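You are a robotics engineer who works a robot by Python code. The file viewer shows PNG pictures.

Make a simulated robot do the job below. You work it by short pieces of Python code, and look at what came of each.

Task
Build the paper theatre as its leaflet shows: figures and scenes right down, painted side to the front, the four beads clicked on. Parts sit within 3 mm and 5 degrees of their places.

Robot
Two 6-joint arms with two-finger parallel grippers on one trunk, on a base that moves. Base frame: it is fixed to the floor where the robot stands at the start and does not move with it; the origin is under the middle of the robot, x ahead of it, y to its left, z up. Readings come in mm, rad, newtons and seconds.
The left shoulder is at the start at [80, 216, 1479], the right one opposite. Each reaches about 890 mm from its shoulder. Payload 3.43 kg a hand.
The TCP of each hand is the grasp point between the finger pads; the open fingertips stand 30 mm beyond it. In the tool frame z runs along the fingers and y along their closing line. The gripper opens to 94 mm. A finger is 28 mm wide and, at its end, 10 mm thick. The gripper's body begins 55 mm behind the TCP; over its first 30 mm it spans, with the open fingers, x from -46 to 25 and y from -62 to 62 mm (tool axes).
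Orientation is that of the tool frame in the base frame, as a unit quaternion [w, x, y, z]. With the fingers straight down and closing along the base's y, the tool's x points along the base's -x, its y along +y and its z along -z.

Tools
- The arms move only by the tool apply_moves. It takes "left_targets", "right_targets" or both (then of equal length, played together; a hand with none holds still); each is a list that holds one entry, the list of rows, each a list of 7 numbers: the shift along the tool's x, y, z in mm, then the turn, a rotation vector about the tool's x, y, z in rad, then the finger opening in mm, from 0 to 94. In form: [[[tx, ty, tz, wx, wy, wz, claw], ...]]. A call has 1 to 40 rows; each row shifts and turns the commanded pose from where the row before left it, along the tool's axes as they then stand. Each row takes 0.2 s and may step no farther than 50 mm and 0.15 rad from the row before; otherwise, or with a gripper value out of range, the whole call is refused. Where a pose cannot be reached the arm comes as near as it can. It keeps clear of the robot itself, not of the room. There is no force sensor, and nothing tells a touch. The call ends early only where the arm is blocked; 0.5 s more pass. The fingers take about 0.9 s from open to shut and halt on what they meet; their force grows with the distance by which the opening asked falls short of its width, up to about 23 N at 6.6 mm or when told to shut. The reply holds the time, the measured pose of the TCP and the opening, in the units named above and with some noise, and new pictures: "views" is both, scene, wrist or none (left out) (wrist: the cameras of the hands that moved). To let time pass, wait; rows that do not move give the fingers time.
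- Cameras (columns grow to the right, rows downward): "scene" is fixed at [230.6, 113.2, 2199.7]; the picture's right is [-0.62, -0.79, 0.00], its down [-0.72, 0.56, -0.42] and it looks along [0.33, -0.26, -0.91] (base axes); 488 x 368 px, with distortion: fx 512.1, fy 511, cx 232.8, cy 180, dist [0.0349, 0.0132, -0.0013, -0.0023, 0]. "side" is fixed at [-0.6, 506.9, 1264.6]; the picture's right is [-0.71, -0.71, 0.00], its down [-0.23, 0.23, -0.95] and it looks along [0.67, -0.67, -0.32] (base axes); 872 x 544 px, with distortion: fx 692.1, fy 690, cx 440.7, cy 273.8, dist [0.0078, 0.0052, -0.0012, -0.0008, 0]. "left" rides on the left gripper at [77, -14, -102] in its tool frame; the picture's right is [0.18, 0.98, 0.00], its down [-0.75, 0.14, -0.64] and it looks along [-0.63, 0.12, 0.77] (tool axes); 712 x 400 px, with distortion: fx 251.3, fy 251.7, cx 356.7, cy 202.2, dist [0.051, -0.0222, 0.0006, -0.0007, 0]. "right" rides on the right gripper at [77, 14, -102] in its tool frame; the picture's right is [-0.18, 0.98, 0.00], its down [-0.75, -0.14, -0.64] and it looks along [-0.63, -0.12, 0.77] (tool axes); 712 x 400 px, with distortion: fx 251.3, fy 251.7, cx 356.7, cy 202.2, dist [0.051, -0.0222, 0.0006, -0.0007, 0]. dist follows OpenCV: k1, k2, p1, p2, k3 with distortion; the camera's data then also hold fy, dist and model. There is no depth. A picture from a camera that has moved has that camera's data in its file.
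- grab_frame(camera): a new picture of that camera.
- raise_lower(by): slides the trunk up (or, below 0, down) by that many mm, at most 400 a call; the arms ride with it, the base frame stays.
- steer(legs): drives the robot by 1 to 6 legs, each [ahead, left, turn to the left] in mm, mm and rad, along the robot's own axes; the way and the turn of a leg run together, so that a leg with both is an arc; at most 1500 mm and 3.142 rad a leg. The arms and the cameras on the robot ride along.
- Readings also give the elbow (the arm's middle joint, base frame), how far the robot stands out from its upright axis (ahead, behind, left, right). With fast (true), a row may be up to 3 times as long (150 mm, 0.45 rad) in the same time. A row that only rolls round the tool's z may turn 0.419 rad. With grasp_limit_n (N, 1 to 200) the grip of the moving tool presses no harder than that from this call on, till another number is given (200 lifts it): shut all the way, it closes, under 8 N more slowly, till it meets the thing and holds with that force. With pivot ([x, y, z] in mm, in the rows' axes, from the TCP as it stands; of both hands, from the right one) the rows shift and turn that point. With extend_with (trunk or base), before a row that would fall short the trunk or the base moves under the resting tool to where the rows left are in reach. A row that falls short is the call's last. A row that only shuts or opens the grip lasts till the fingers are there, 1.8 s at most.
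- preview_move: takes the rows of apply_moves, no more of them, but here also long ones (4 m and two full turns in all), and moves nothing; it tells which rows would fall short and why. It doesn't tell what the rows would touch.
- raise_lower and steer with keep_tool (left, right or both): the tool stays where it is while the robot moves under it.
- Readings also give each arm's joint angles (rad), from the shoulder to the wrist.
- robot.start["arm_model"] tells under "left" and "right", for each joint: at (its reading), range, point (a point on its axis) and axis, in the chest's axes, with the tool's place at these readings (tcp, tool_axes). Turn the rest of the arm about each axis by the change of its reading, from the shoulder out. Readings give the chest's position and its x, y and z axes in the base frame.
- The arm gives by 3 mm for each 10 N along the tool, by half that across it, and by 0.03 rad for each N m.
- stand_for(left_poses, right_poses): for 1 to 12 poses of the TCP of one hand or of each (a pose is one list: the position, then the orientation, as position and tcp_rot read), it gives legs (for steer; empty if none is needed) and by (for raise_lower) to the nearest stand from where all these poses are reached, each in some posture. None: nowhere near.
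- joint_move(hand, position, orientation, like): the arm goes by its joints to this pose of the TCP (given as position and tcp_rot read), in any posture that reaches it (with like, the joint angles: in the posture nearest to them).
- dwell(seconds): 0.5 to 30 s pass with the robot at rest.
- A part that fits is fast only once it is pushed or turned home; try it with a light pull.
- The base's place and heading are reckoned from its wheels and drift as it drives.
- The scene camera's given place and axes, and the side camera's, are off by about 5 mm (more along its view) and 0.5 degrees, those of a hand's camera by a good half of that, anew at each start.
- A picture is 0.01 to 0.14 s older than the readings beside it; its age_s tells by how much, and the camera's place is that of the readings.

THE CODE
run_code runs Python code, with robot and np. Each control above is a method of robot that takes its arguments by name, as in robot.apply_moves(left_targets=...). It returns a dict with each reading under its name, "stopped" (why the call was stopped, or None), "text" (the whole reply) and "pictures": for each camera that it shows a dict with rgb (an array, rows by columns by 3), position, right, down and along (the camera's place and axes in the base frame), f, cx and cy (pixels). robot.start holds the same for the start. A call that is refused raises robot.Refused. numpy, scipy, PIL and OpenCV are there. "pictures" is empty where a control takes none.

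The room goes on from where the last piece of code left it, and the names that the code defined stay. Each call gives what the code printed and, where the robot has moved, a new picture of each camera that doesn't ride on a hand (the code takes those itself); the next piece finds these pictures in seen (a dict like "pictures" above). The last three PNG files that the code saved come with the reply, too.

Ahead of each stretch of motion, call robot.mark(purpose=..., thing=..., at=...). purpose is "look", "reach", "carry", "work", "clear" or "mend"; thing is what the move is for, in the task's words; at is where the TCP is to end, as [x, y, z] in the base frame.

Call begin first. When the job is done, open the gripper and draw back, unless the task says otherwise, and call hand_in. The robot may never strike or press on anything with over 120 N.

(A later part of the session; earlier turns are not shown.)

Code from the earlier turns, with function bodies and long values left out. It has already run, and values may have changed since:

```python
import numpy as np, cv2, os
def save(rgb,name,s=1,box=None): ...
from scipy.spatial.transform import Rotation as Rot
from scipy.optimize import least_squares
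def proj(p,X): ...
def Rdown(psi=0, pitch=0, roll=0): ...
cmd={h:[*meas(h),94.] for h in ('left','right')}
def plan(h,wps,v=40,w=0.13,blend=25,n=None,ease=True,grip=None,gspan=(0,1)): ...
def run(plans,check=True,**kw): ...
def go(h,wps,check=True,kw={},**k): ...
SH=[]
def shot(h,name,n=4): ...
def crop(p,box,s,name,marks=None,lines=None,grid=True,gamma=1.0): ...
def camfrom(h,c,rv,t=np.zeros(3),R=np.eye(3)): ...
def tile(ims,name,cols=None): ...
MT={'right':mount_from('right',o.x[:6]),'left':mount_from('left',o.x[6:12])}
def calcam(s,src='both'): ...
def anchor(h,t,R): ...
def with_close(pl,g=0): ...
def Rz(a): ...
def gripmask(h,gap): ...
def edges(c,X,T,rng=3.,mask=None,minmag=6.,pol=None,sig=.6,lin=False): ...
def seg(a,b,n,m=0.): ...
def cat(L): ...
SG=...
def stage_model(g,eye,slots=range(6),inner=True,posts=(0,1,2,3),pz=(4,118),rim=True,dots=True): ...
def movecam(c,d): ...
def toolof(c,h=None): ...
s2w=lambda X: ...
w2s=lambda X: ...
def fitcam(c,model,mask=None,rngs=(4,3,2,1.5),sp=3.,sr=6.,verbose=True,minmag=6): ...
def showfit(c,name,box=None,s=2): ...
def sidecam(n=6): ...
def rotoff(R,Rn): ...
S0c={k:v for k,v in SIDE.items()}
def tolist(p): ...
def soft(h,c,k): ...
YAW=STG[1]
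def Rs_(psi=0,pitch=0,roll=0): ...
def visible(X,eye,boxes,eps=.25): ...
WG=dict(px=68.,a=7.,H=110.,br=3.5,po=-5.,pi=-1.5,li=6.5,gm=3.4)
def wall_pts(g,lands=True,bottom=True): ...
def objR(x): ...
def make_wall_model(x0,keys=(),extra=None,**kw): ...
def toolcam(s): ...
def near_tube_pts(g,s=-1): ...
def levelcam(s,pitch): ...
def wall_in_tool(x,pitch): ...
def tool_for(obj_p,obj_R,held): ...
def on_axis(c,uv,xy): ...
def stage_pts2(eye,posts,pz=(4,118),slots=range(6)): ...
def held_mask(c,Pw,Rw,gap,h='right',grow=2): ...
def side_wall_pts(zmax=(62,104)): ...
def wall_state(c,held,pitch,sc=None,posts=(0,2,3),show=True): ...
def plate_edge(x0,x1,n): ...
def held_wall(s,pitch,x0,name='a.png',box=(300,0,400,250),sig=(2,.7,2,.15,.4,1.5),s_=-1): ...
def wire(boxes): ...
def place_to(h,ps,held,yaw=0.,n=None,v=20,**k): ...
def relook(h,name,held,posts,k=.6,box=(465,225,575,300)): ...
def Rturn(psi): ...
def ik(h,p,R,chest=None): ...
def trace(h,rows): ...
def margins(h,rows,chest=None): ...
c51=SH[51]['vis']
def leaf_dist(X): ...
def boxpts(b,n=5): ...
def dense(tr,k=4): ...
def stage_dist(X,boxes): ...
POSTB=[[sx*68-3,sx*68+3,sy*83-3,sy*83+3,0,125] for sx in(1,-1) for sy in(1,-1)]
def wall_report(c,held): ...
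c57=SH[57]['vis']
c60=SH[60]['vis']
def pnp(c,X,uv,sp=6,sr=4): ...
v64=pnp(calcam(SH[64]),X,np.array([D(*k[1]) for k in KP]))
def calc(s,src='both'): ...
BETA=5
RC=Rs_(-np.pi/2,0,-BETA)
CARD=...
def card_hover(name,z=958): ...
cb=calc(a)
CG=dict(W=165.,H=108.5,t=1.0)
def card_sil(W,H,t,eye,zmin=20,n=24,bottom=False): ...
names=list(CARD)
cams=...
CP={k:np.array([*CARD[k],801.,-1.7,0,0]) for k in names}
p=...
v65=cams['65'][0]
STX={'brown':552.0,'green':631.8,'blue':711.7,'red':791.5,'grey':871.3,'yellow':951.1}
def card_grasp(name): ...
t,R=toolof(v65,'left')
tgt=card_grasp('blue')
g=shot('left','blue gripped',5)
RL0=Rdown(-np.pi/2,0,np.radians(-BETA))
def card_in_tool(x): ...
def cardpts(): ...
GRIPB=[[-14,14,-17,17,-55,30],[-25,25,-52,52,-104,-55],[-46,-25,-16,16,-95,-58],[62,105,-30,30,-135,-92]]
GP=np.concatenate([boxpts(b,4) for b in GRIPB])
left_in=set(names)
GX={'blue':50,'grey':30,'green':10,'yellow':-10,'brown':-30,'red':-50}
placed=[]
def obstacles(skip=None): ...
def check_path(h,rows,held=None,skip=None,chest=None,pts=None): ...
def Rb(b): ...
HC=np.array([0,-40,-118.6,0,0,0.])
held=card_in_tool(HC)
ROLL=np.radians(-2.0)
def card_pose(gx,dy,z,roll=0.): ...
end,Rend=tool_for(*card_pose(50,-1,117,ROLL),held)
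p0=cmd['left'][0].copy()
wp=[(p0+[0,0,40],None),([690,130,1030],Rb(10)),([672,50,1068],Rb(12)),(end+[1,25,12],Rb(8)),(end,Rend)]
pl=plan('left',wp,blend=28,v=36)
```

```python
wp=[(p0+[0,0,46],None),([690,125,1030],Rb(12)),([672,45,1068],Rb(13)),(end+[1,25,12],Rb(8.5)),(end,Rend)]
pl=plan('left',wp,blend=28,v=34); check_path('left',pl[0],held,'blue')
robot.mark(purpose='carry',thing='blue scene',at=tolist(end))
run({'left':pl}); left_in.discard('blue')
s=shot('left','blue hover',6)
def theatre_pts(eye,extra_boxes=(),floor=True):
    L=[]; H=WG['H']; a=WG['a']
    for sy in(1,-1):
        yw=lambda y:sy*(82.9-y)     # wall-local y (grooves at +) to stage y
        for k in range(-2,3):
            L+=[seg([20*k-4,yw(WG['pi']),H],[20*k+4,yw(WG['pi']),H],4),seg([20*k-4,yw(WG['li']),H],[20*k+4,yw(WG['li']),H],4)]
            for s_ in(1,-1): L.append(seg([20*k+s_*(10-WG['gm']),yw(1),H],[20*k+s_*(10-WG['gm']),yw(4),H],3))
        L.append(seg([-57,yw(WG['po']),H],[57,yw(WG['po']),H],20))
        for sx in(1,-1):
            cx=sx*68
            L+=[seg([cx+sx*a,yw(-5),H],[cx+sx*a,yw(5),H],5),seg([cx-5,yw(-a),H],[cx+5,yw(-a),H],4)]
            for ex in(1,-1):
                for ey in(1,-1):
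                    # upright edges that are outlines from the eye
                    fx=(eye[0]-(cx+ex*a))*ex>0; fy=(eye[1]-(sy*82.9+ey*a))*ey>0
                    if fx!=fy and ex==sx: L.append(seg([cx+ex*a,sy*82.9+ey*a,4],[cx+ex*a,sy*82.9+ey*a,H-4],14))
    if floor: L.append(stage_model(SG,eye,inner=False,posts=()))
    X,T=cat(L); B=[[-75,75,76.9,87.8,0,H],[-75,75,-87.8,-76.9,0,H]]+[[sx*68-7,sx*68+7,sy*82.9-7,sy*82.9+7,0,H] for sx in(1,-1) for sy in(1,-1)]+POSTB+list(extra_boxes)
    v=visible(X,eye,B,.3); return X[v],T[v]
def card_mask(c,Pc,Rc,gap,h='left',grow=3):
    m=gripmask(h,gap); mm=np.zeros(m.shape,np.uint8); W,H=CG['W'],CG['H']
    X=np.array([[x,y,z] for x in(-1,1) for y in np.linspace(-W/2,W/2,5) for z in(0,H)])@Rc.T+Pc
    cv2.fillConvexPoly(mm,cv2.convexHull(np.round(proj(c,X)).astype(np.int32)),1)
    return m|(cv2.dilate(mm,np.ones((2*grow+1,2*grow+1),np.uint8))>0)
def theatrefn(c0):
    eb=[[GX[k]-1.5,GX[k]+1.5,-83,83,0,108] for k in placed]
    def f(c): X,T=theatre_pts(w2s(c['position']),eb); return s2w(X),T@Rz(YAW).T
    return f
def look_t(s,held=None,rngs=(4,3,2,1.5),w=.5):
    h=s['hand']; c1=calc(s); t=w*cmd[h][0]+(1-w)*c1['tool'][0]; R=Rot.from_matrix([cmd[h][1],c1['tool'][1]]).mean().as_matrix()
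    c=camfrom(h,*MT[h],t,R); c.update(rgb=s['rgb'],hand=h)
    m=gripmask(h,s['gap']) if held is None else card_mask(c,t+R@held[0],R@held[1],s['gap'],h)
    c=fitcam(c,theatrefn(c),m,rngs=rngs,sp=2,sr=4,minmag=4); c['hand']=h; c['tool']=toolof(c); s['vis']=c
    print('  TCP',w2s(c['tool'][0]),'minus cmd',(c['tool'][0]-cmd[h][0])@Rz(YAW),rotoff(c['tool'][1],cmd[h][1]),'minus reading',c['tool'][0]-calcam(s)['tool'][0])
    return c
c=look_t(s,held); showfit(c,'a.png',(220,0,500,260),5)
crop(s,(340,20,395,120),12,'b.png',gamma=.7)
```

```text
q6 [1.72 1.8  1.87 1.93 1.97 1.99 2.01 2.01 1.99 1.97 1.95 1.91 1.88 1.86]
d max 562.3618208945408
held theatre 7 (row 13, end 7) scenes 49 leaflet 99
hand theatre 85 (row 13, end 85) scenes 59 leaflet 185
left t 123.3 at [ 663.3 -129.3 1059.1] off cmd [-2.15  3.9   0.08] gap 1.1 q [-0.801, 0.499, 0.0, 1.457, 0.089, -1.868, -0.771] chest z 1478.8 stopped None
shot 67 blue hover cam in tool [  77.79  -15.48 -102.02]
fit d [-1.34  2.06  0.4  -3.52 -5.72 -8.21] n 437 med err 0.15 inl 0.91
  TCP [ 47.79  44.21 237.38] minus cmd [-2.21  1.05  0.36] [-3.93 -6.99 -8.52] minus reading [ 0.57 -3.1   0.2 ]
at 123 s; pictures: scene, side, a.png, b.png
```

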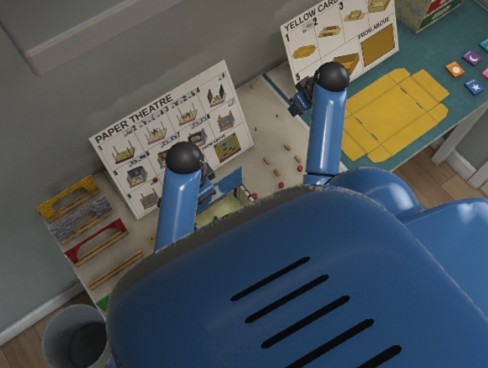

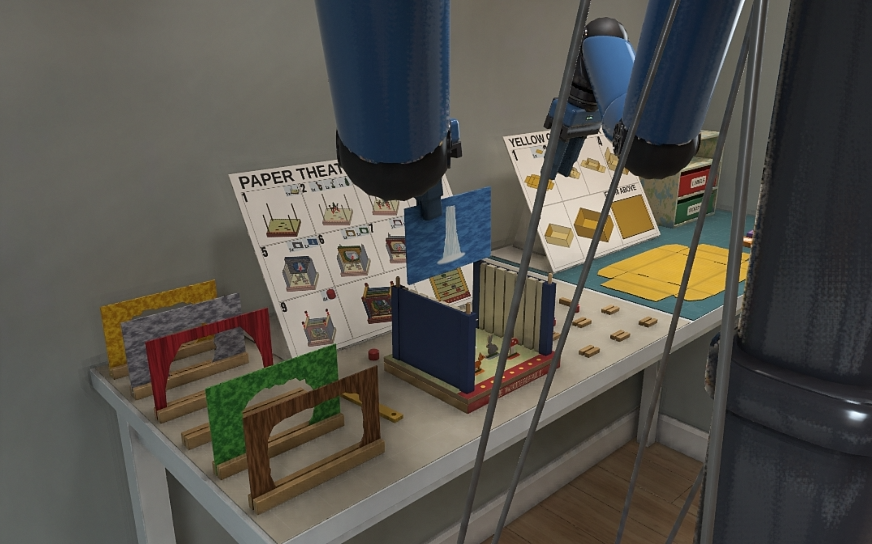

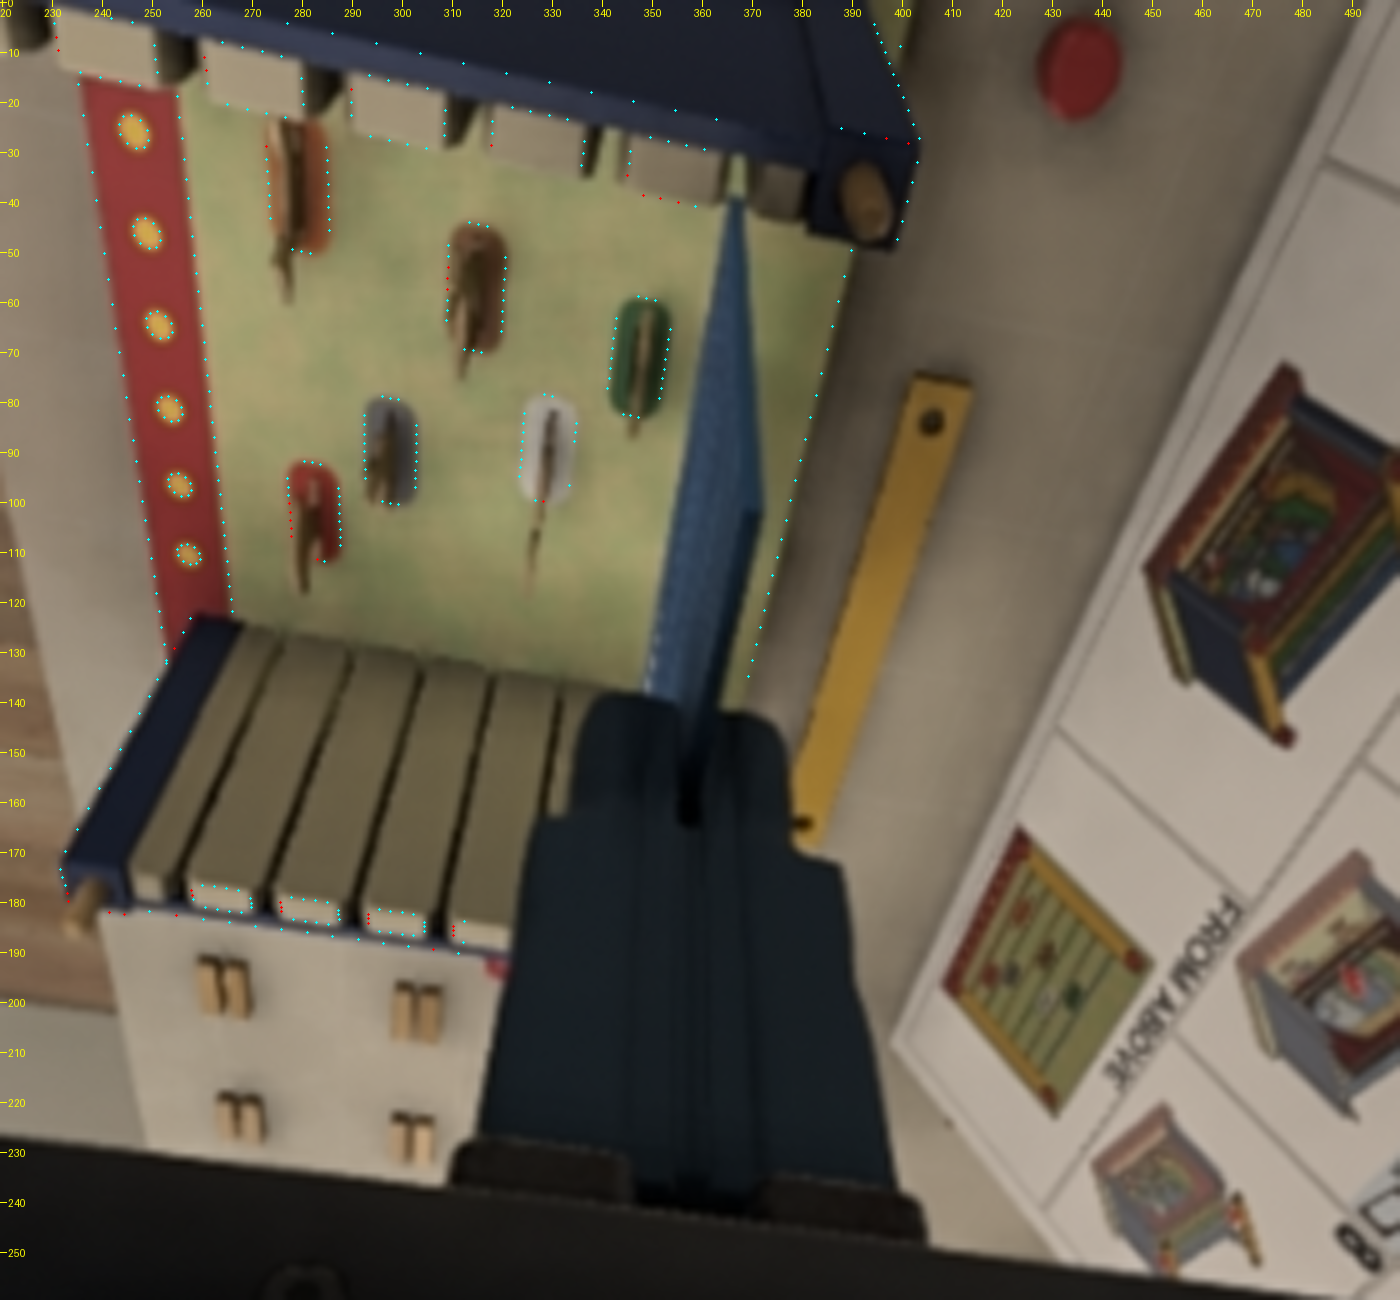

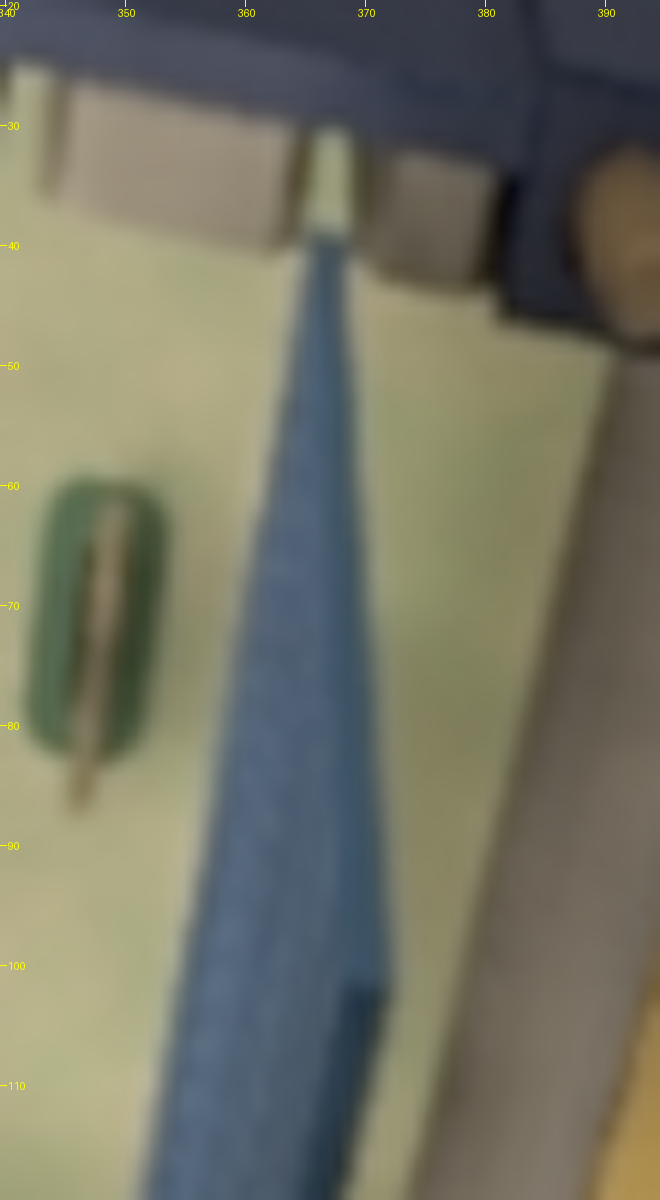

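```python
def fit_card(c,held,sc=None,rngs=(3,2,1.5),show='a.png',wside=.6):
    """returns the card's pose in the tool, from the hand picture (and the side picture)"""
    t,R=c['tool']; P0=t+R@held[0]; R0_=R@held[1]; W,H=CG['W'],CG['H']; x=np.zeros(6)
    posef=lambda x:(P0+R0_@x[:3],R0_@Rot.from_rotvec(x[3:]/1000).as_matrix())
    eh=(c['position']-P0)@R0_; Xh,Th=cat([card_sil(W,H,1,eh,zmin=3,n=60,bottom=True),seg([-.3,W/2,0],[.3,W/2,0],5)])
    keep=Xh[:,1]>np.where(Xh[:,2]<1,-5,58); Xh,Th=Xh[keep],Th[keep]
    src=[(c,Xh,Th,1.)]
    if sc is not None:
        Xs,Ts=card_sil(W,H,1,(sc['position']-P0)@R0_,zmin=3,n=30,bottom=True); src.append((sc,Xs,Ts,wside))
    for rng in rngs:
        Pc,Rc=posef(x); obs=[edges(cc,X@Rc.T+Pc,T@Rc.T,rng,None,5) for cc,X,T,w in src]
        def f(x):
            Pc,Rc=posef(x); r=[w*((proj(cc,X[ok]@Rc.T+Pc)-m[ok])*n[ok]).sum(1)/.25 for (cc,X,T,w),(ok,m,n,_) in zip(src,obs)]
            g=(P0+R0_@[0,40,H]-Pc)@Rc      # the gripped spot stays between the pads
            return np.concatenate(r+[x/[1.5,2,2,10,5,3],[g[0]/.25]])
        o=least_squares(f,x,loss='cauchy',f_scale=max(1,rng-1)); x=o.x
    Pc,Rc=posef(x); print('  card fit',x,'med %.2f'%(np.median(np.abs(o.fun))*.25))
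    if show:
        ring=np.array([[0,W/2,0],[0,W/2,H],[0,-W/2,H],[0,-W/2,0],[0,W/2,0]]); Lc=[seg(a_,b_,12)[0] for a_,b_ in zip(ring[:-1],ring[1:])]
        ims=[crop(c,(335,15,400,145),7,None,gamma=.7,lines=[proj(c,(l+[dx,0,0])@Rc.T+Pc) for l in Lc for dx in(-1,1)])]
        if sc is not None:
            u=proj(sc,ring@Rc.T+Pc); lo=np.floor(u.min(0)).astype(int)-12; ims.append(crop(sc,(lo[0],lo[1],lo[0]+120,lo[1]+130),7,None,gamma=.7,lines=[proj(sc,l@Rc.T+Pc) for l in Lc]))
        tile(ims,show)
    return R.T@(Pc-t),R.T@Rc
def card_report(c,held):
    t,R=c['tool']; Pc=t+R@held[0]; Rc=R@held[1]; q=[w2s(Pc+Rc@[0,s_*CG['W']/2,0]) for s_ in(1,-1)]
    print('  corners',q[0],q[1],'rot',rotoff(Rc,Rz(YAW))); return q
h1=fit_card(c,held,None,show=None); card_report(c,h1)
sc=sidecam(6); h2=fit_card(c,held,sc); card_report(c,h2)
```

```text
card fit [ 0.24 -1.54  0.42 -9.79 -1.07  0.15] med 0.05
  corners [ 49.18  80.93 116.89] [ 47.74 -84.67 124.91] rot [-48.64  -6.66  -8.51]
  card fit [ 0.52 -1.67 -1.02 -6.81  0.36  3.65] med 0.09
  corners [ 49.18  80.76 115.7 ] [ 48.33 -84.87 123.24] rot [-45.63  -5.25  -5.02]
at 123 s; pictures: a.png
```

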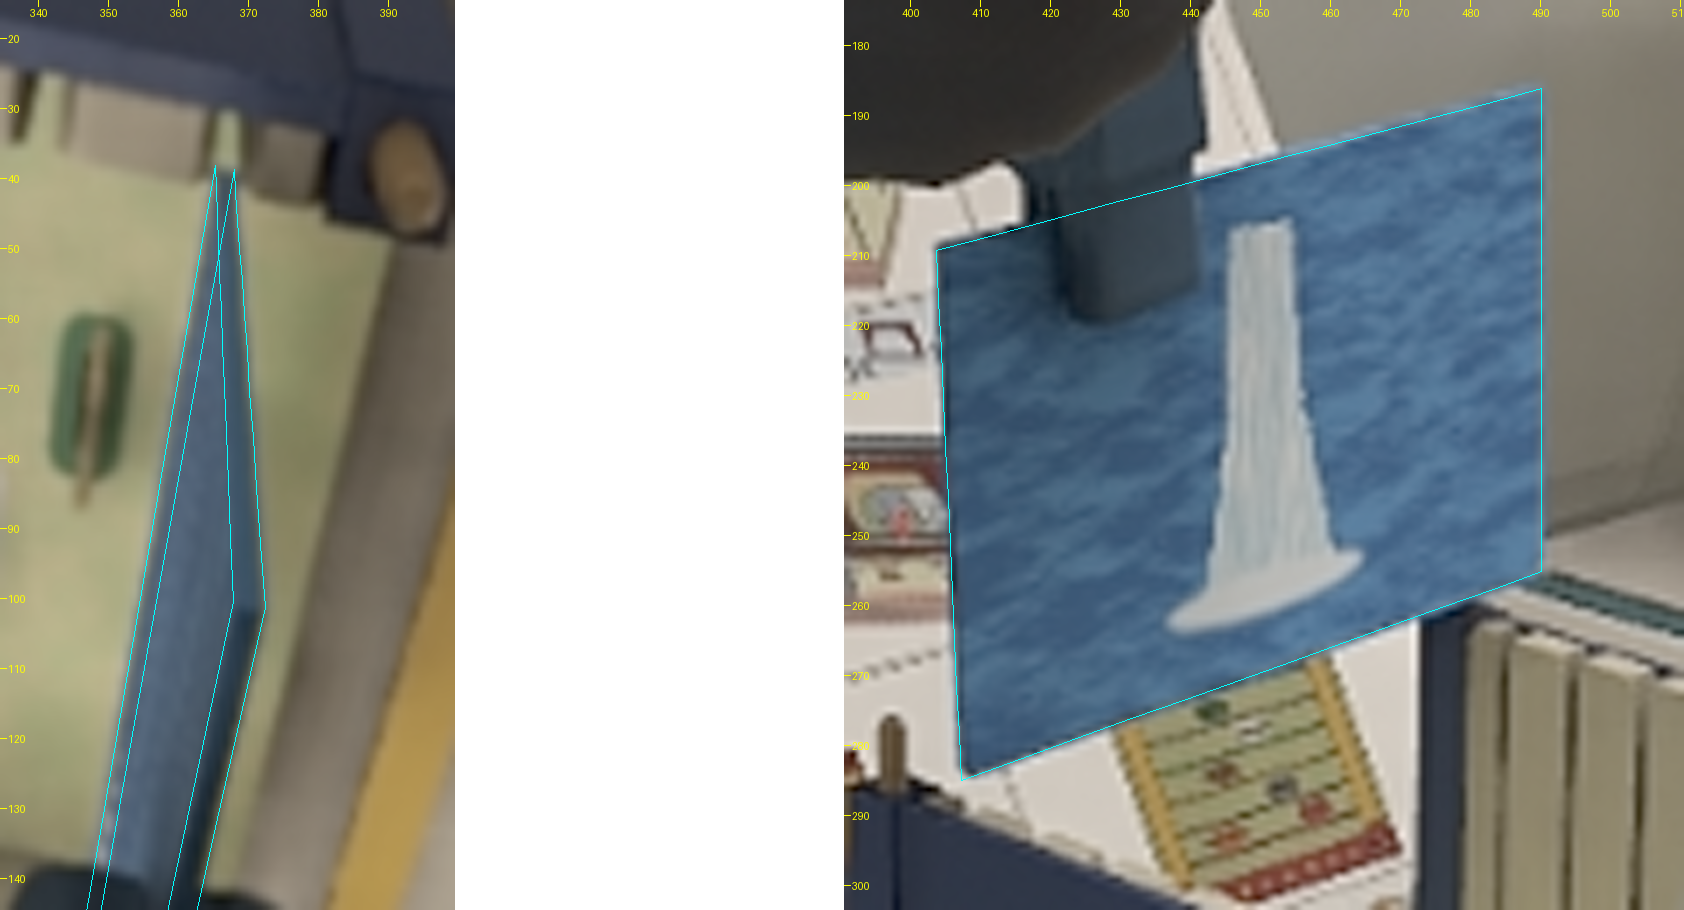

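```python
import types
names=[k for k,v in globals().items() if isinstance(v,types.FunctionType)]
held=h2
s=shot('left','a.png',n=6); c=look_t(s,held); sc=sidecam(6)
h3=fit_card(c,held,sc,show='b.png'); card_report(c,h3)
showfit(c,'a.png',box=(156,0,556,300),s=3); save(sc['rgb'],'c.png',1.5)
```

```text
shot 68 a.png cam in tool [  77.79  -15.48 -102.02]
fit d [-1.31  2.06  0.4  -3.54 -5.64 -8.28] n 437 med err 0.15 inl 0.91
  TCP [ 47.81  44.21 237.38] minus cmd [-2.19  1.05  0.36] [-3.96 -6.91 -8.59] minus reading [ 0.59 -3.1   0.19]
  card fit [ 0.02 -0.01 -0.04 -0.12  0.11  0.38] med 0.09
  corners [ 49.19  80.74 115.66] [ 48.39 -84.89 123.21] rot [-45.77  -5.05  -4.71]
at 123 s; pictures: b.png, a.png, c.png
```

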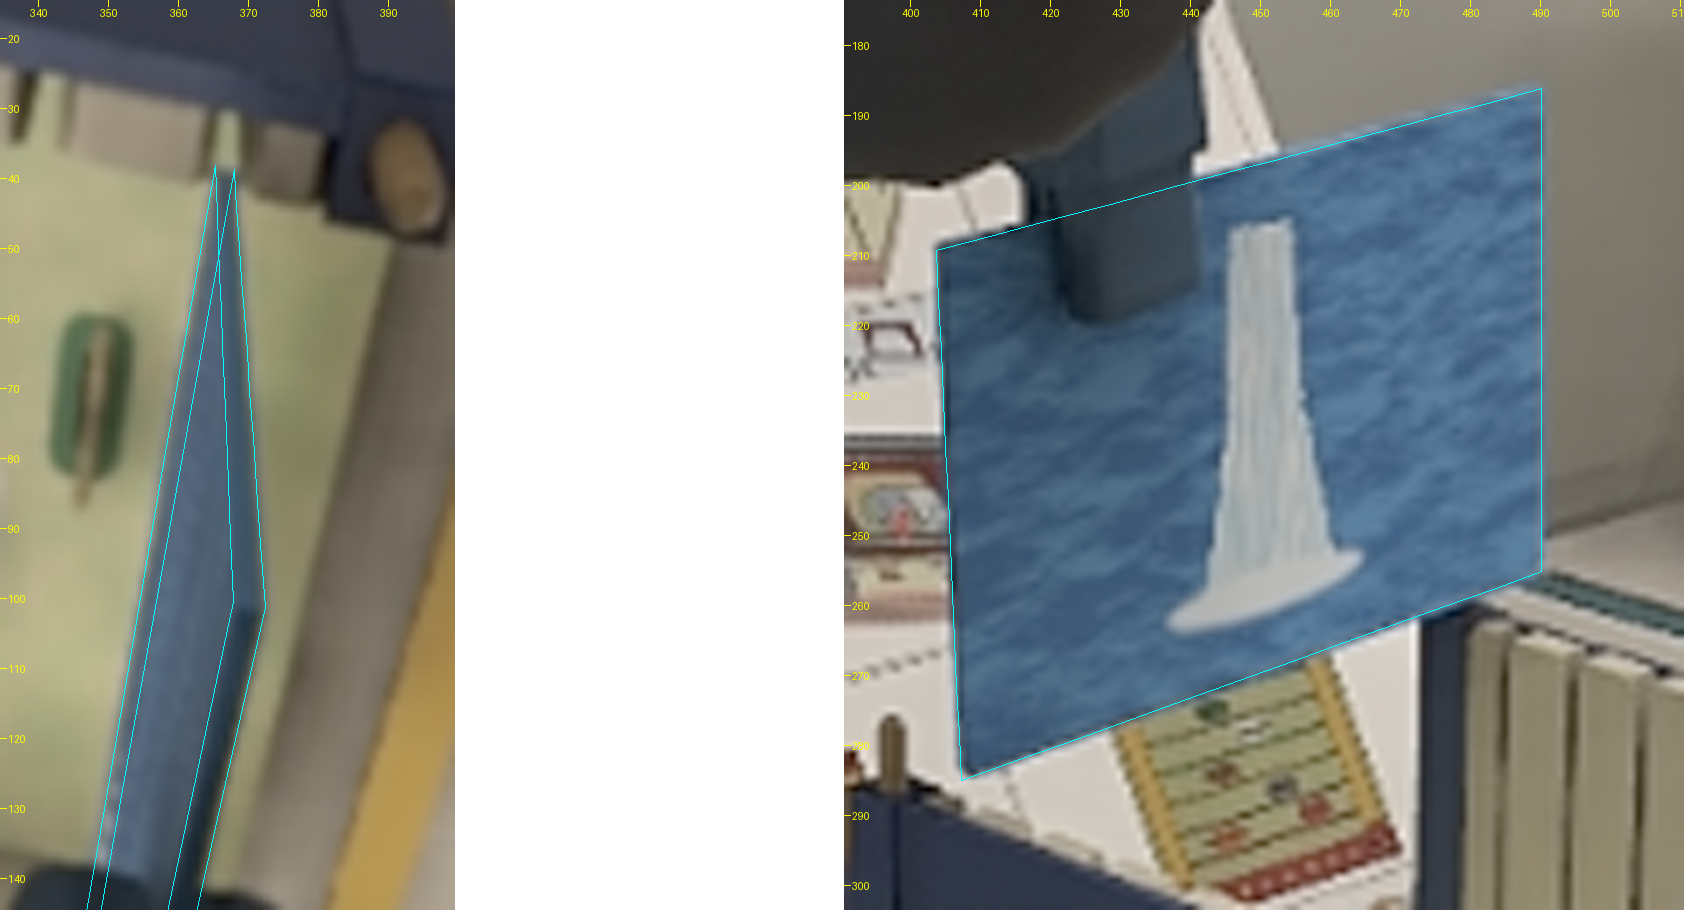

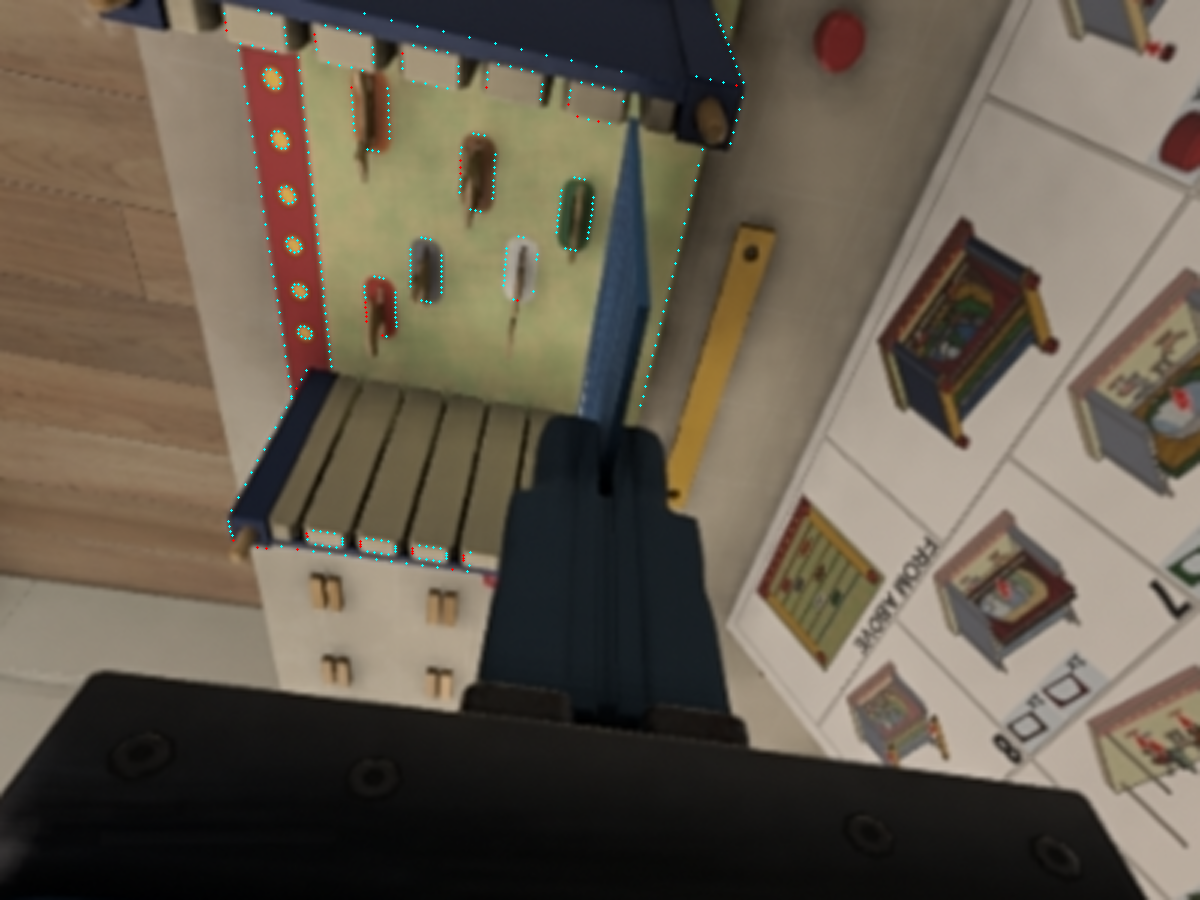

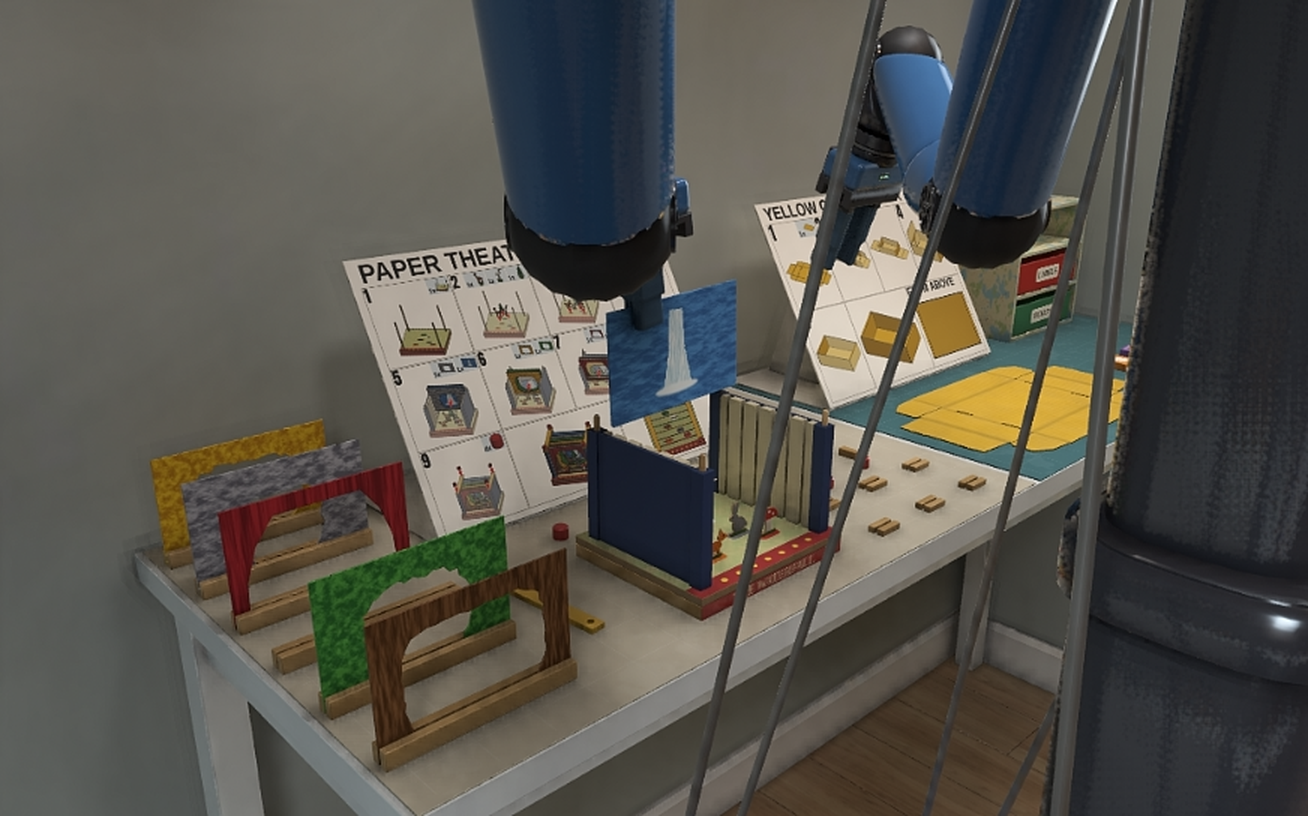

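```python
held=h3; soft('left',c,.9)
def enter(name,held,zend=88):
    gx=GX[name]
    wps=[tool_for(*card_pose(gx,-.6,111,ROLL),held),tool_for(*card_pose(gx,.5,105,ROLL),held),tool_for(*card_pose(gx,.3,100,ROLL*.6),held),tool_for(*card_pose(gx,0,zend,0),held)]
    robot.mark(purpose='carry',thing=name+' scene',at=tolist(wps[-1][0]))
    return go('left',wps,v=5,w=.03,blend=1.5)
r=enter('blue',held)
s=shot('left','in',n=4); c=look_t(s,held); sc=sidecam(6)
h4=fit_card(c,held,sc,show='b.png'); card_report(c,h4)
showfit(c,'a.png',box=(156,0,556,300),s=3)
```

```text
left t 125.1 at [ 666.3 -131.  1030.7] off cmd [1.35 4.5  0.76] gap 1.1 q [-0.808, 0.511, 0.0, 1.349, 0.061, -1.803, -0.77] chest z 1477.9 stopped None
shot 69 in cam in tool [  77.39  -13.48 -101.76]
fit d [-1.23  0.16  1.23  2.2  -5.2  -2.35] n 449 med err 0.16 inl 0.89
  TCP [ 50.2   40.93 208.83] minus cmd [0.64 0.08 0.9 ] [ 1.56 -4.23  3.88] minus reading [-1.02 -4.66  0.3 ]
  card fit [-0.29  1.74  0.83  6.38  3.96  4.76] med 0.15
  corners [50.28 84.91 90.33] [ 51.72 -80.88  89.  ] rot [ 8.02 -0.44  8.66]
at 125 s; pictures: scene, side, b.png, a.png
```

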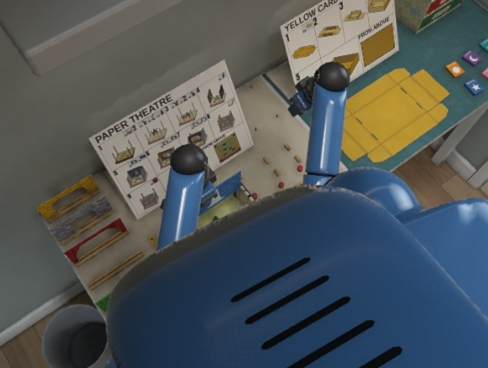

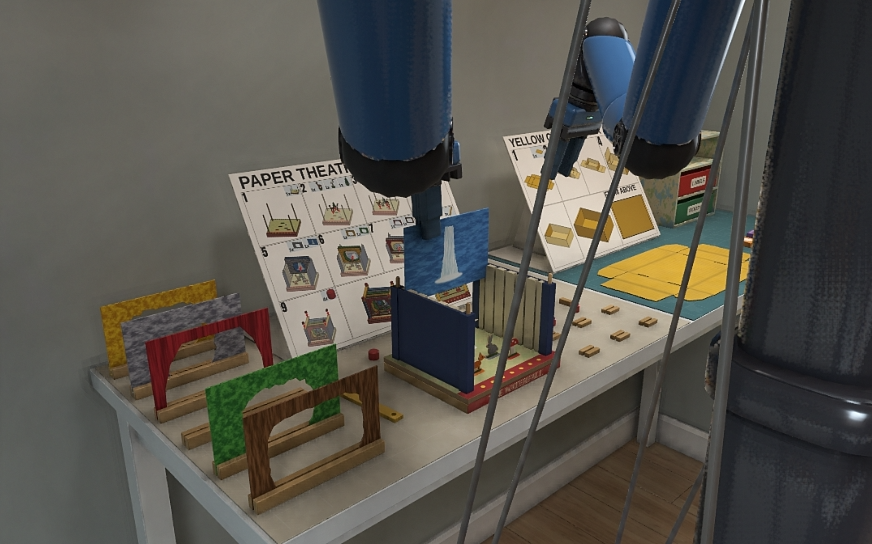

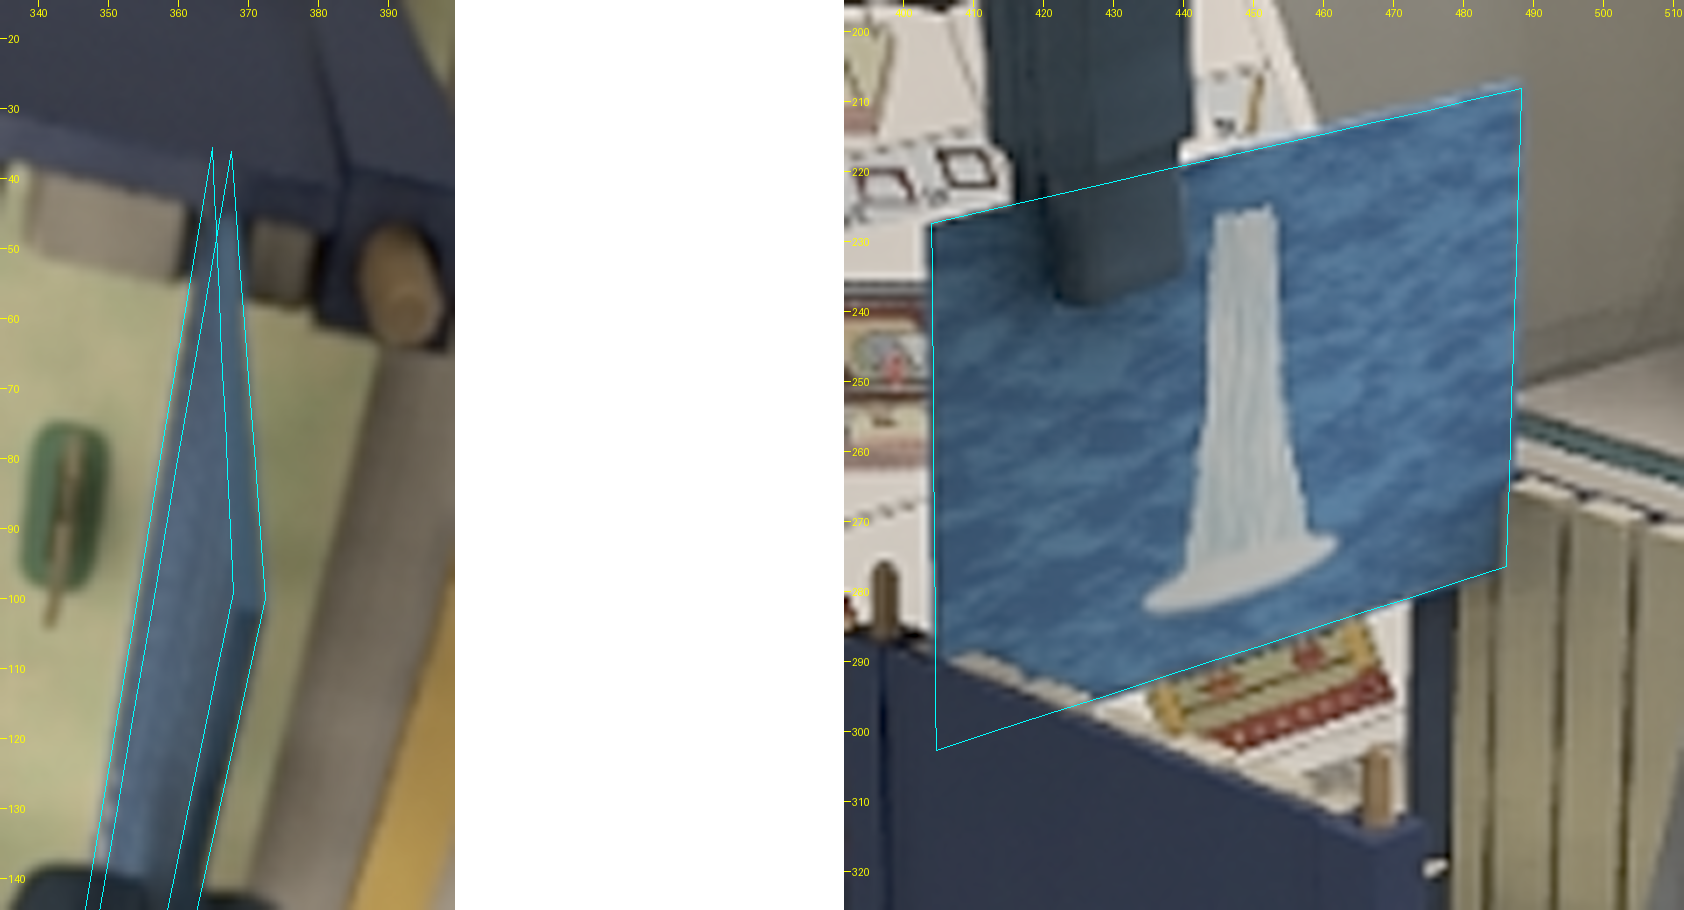

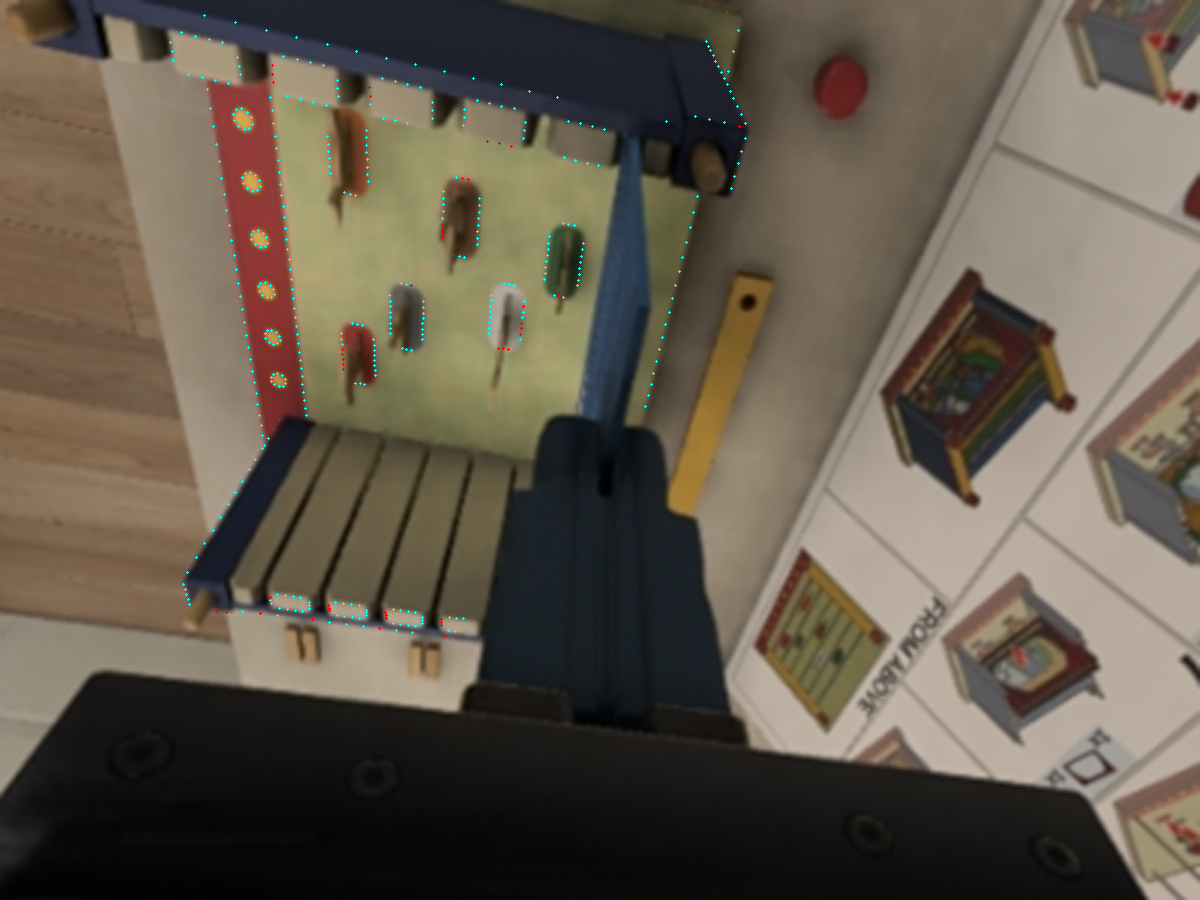

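```python
soft('left',c,.6)
def slide(name,held,z=-.6,dy=0):
    gx=GX[name]; wps=[tool_for(*card_pose(gx,dy,z,0),held)]
    robot.mark(purpose='carry',thing=name+' scene',at=tolist(wps[-1][0]))
    return go('left',wps,v=14)
r=slide('blue',held)
s=shot('left','down',n=4); c=look_t(s,held); card_report(c,held); sc=sidecam(6)
def show_card(c,sc,held,name='b.png'):
    t,R=c['tool']; Pc=t+R@held[0]; Rc=R@held[1]; W,H=CG['W'],CG['H']
    ring=np.array([[0,W/2,0],[0,W/2,H],[0,-W/2,H],[0,-W/2,0],[0,W/2,0]]); Lc=[seg(a_,b_,12)[0] for a_,b_ in zip(ring[:-1],ring[1:])]
    ims=[crop(c,(335,25,400,155),7,None,gamma=.7,lines=[proj(c,(l+[dx,0,0])@Rc.T+Pc) for l in Lc[1:2] for dx in(-1,1)])]
    u=proj(sc,ring@Rc.T+Pc); lo=np.floor(u.min(0)).astype(int)-22; ims.append(crop(sc,(lo[0],lo[1],lo[0]+140,lo[1]+130),7,None,gamma=.7,lines=[proj(sc,l@Rc.T+Pc) for l in Lc]))
    tile(ims,name)
show_card(c,sc,held); showfit(c,'a.png',box=(156,0,556,300),s=3)
```

```text
left t 127.1 at [ 665.9 -131.4  943.2] off cmd [0.95 4.1  1.86] gap 1.1 q [-0.806, 0.503, 0.0, 1.082, 0.063, -1.534, -0.794] chest z 1477.5 stopped None
shot 70 down cam in tool [ 78.55 -14.51 -99.97]
fit d [ 0.03  0.68  0.49  2.17 -1.06 -4.95] n 306 med err 0.18 inl 0.82
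  TCP [ 50.31  41.45 119.55] minus cmd [0.74 0.59 0.21] [ 1.91  2.72 -3.  ] minus reading [ 0.16 -4.19 -0.59]
  corners [50.54 83.71 -0.31] [ 50.04 -82.09  -0.61] rot [ 1.91  2.72 -3.  ]
at 127 s; pictures: scene, side, b.png, a.png
```

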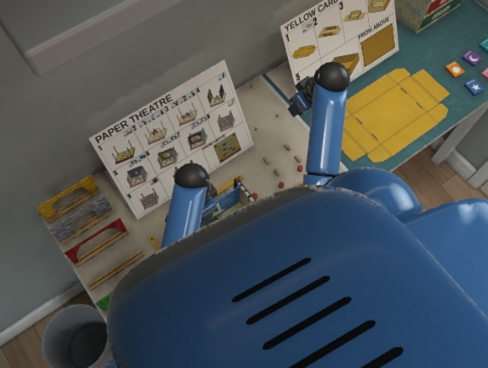

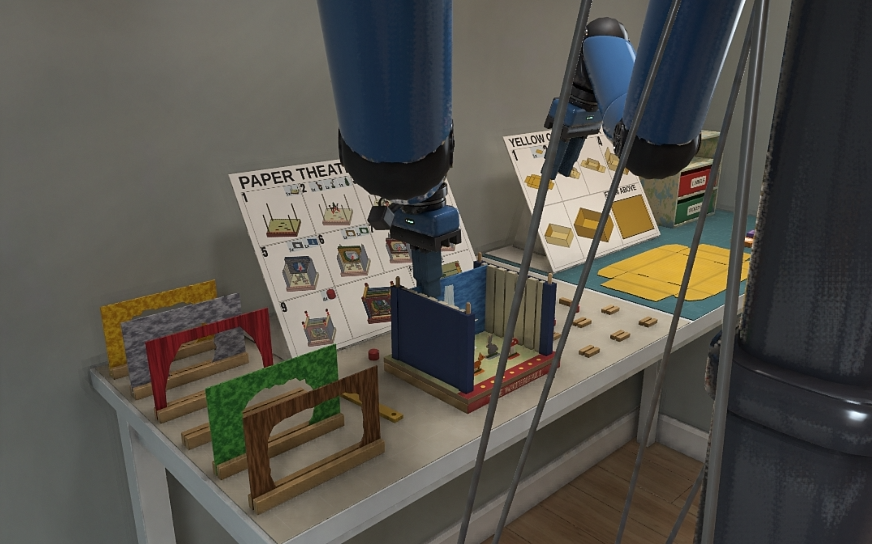

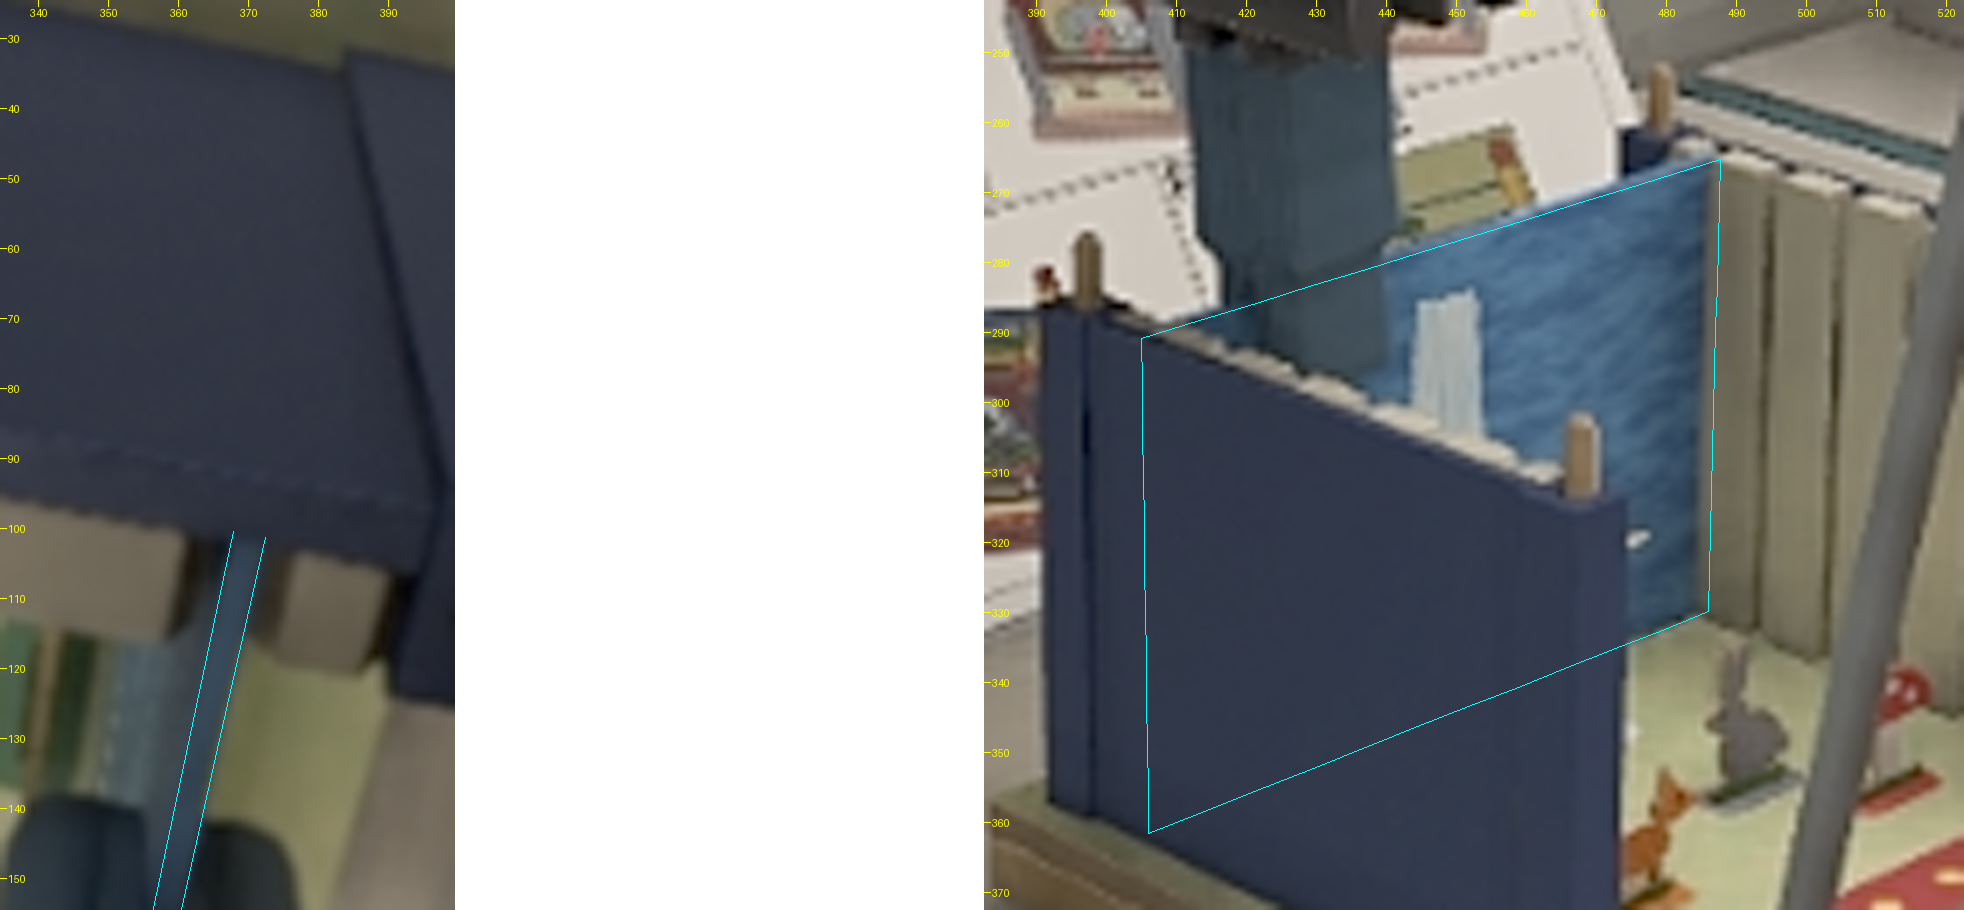

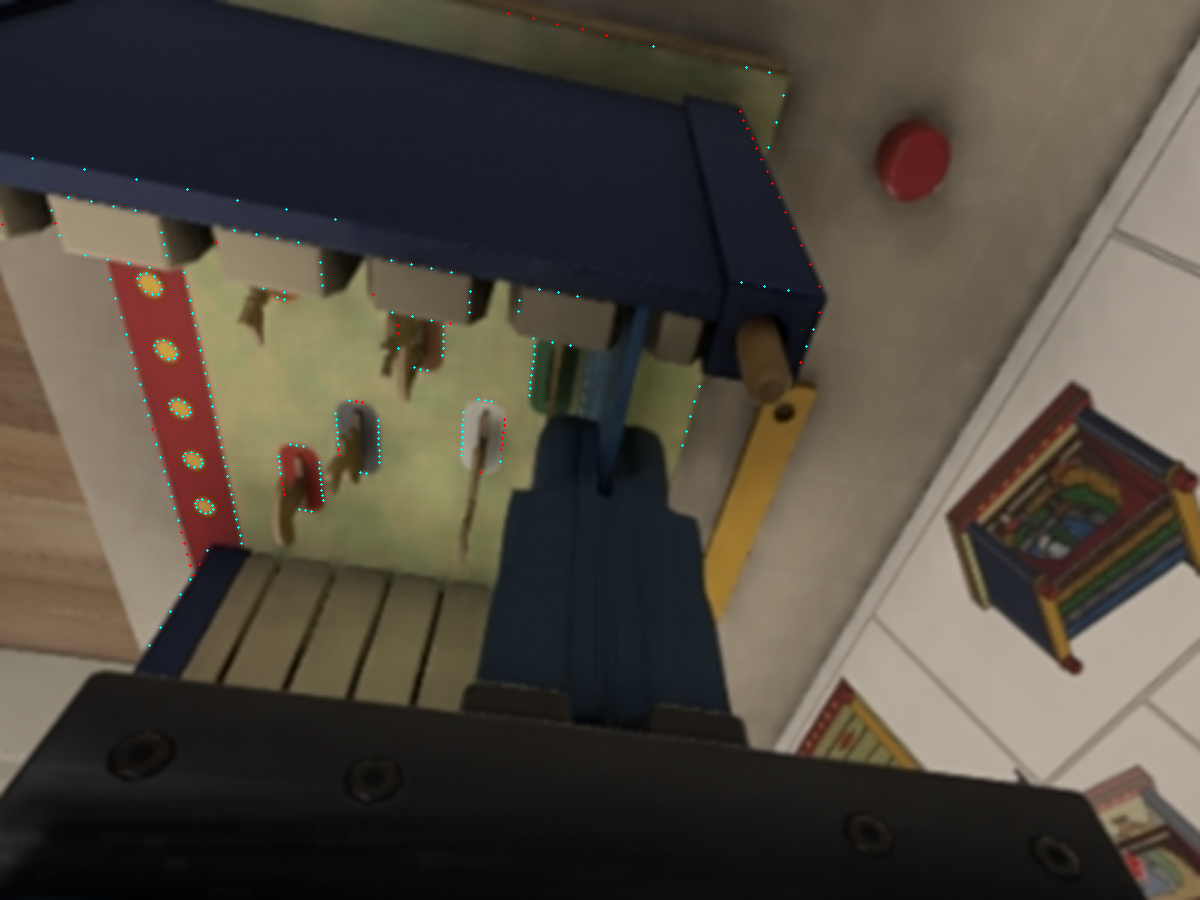

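```python
soft('left',c,.6); placed.append('blue')
def to_card(name,z=958):
    p=cmd['left'][0]; R=cmd['left'][1]
    hv=card_hover(name,z)
    return [(p+[0,0,48],R),(np.array([p[0]+.15*(hv[0]-p[0]),20,max(z,p[2]+52)]),RC),(hv,RC)]
for nm in('grey',):
    g=cmd['left'][2]; cmd['left'][2]=9
    pl=plan('left',to_card(nm),grip=24,gspan=(.3,.6)); cmd['left'][2]=g
    check_path('left',pl[0]); print(robot.preview_move(left_targets=[pl[0]])['text'])
    pl2=plan('left',to_card(nm)+[(card_grasp(nm),RC)]); margins('left',pl2[0]); print(robot.preview_move(left_targets=[pl2[0]])['text'])
print(card_grasp('grey'),card_hover('grey'))
```

```text
q6 [1.6  1.69 1.74 1.77 1.8  1.81 1.79 1.75 1.71 1.66 1.59 1.52 1.48]
d max 657.5542802674308
hand theatre 11 (row 1, end 286) scenes 17 leaflet 98
every row is in reach
q6 [1.6  1.69 1.74 1.77 1.8  1.81 1.79 1.75 1.71 1.66 1.58 1.48 1.37 1.3 ]
d max 674.9247544381242
every row is in reach
[872.38 169.92 919.3 ] [875.06 171.98 958.  ]
at 127 s; pictures: scene, side
```

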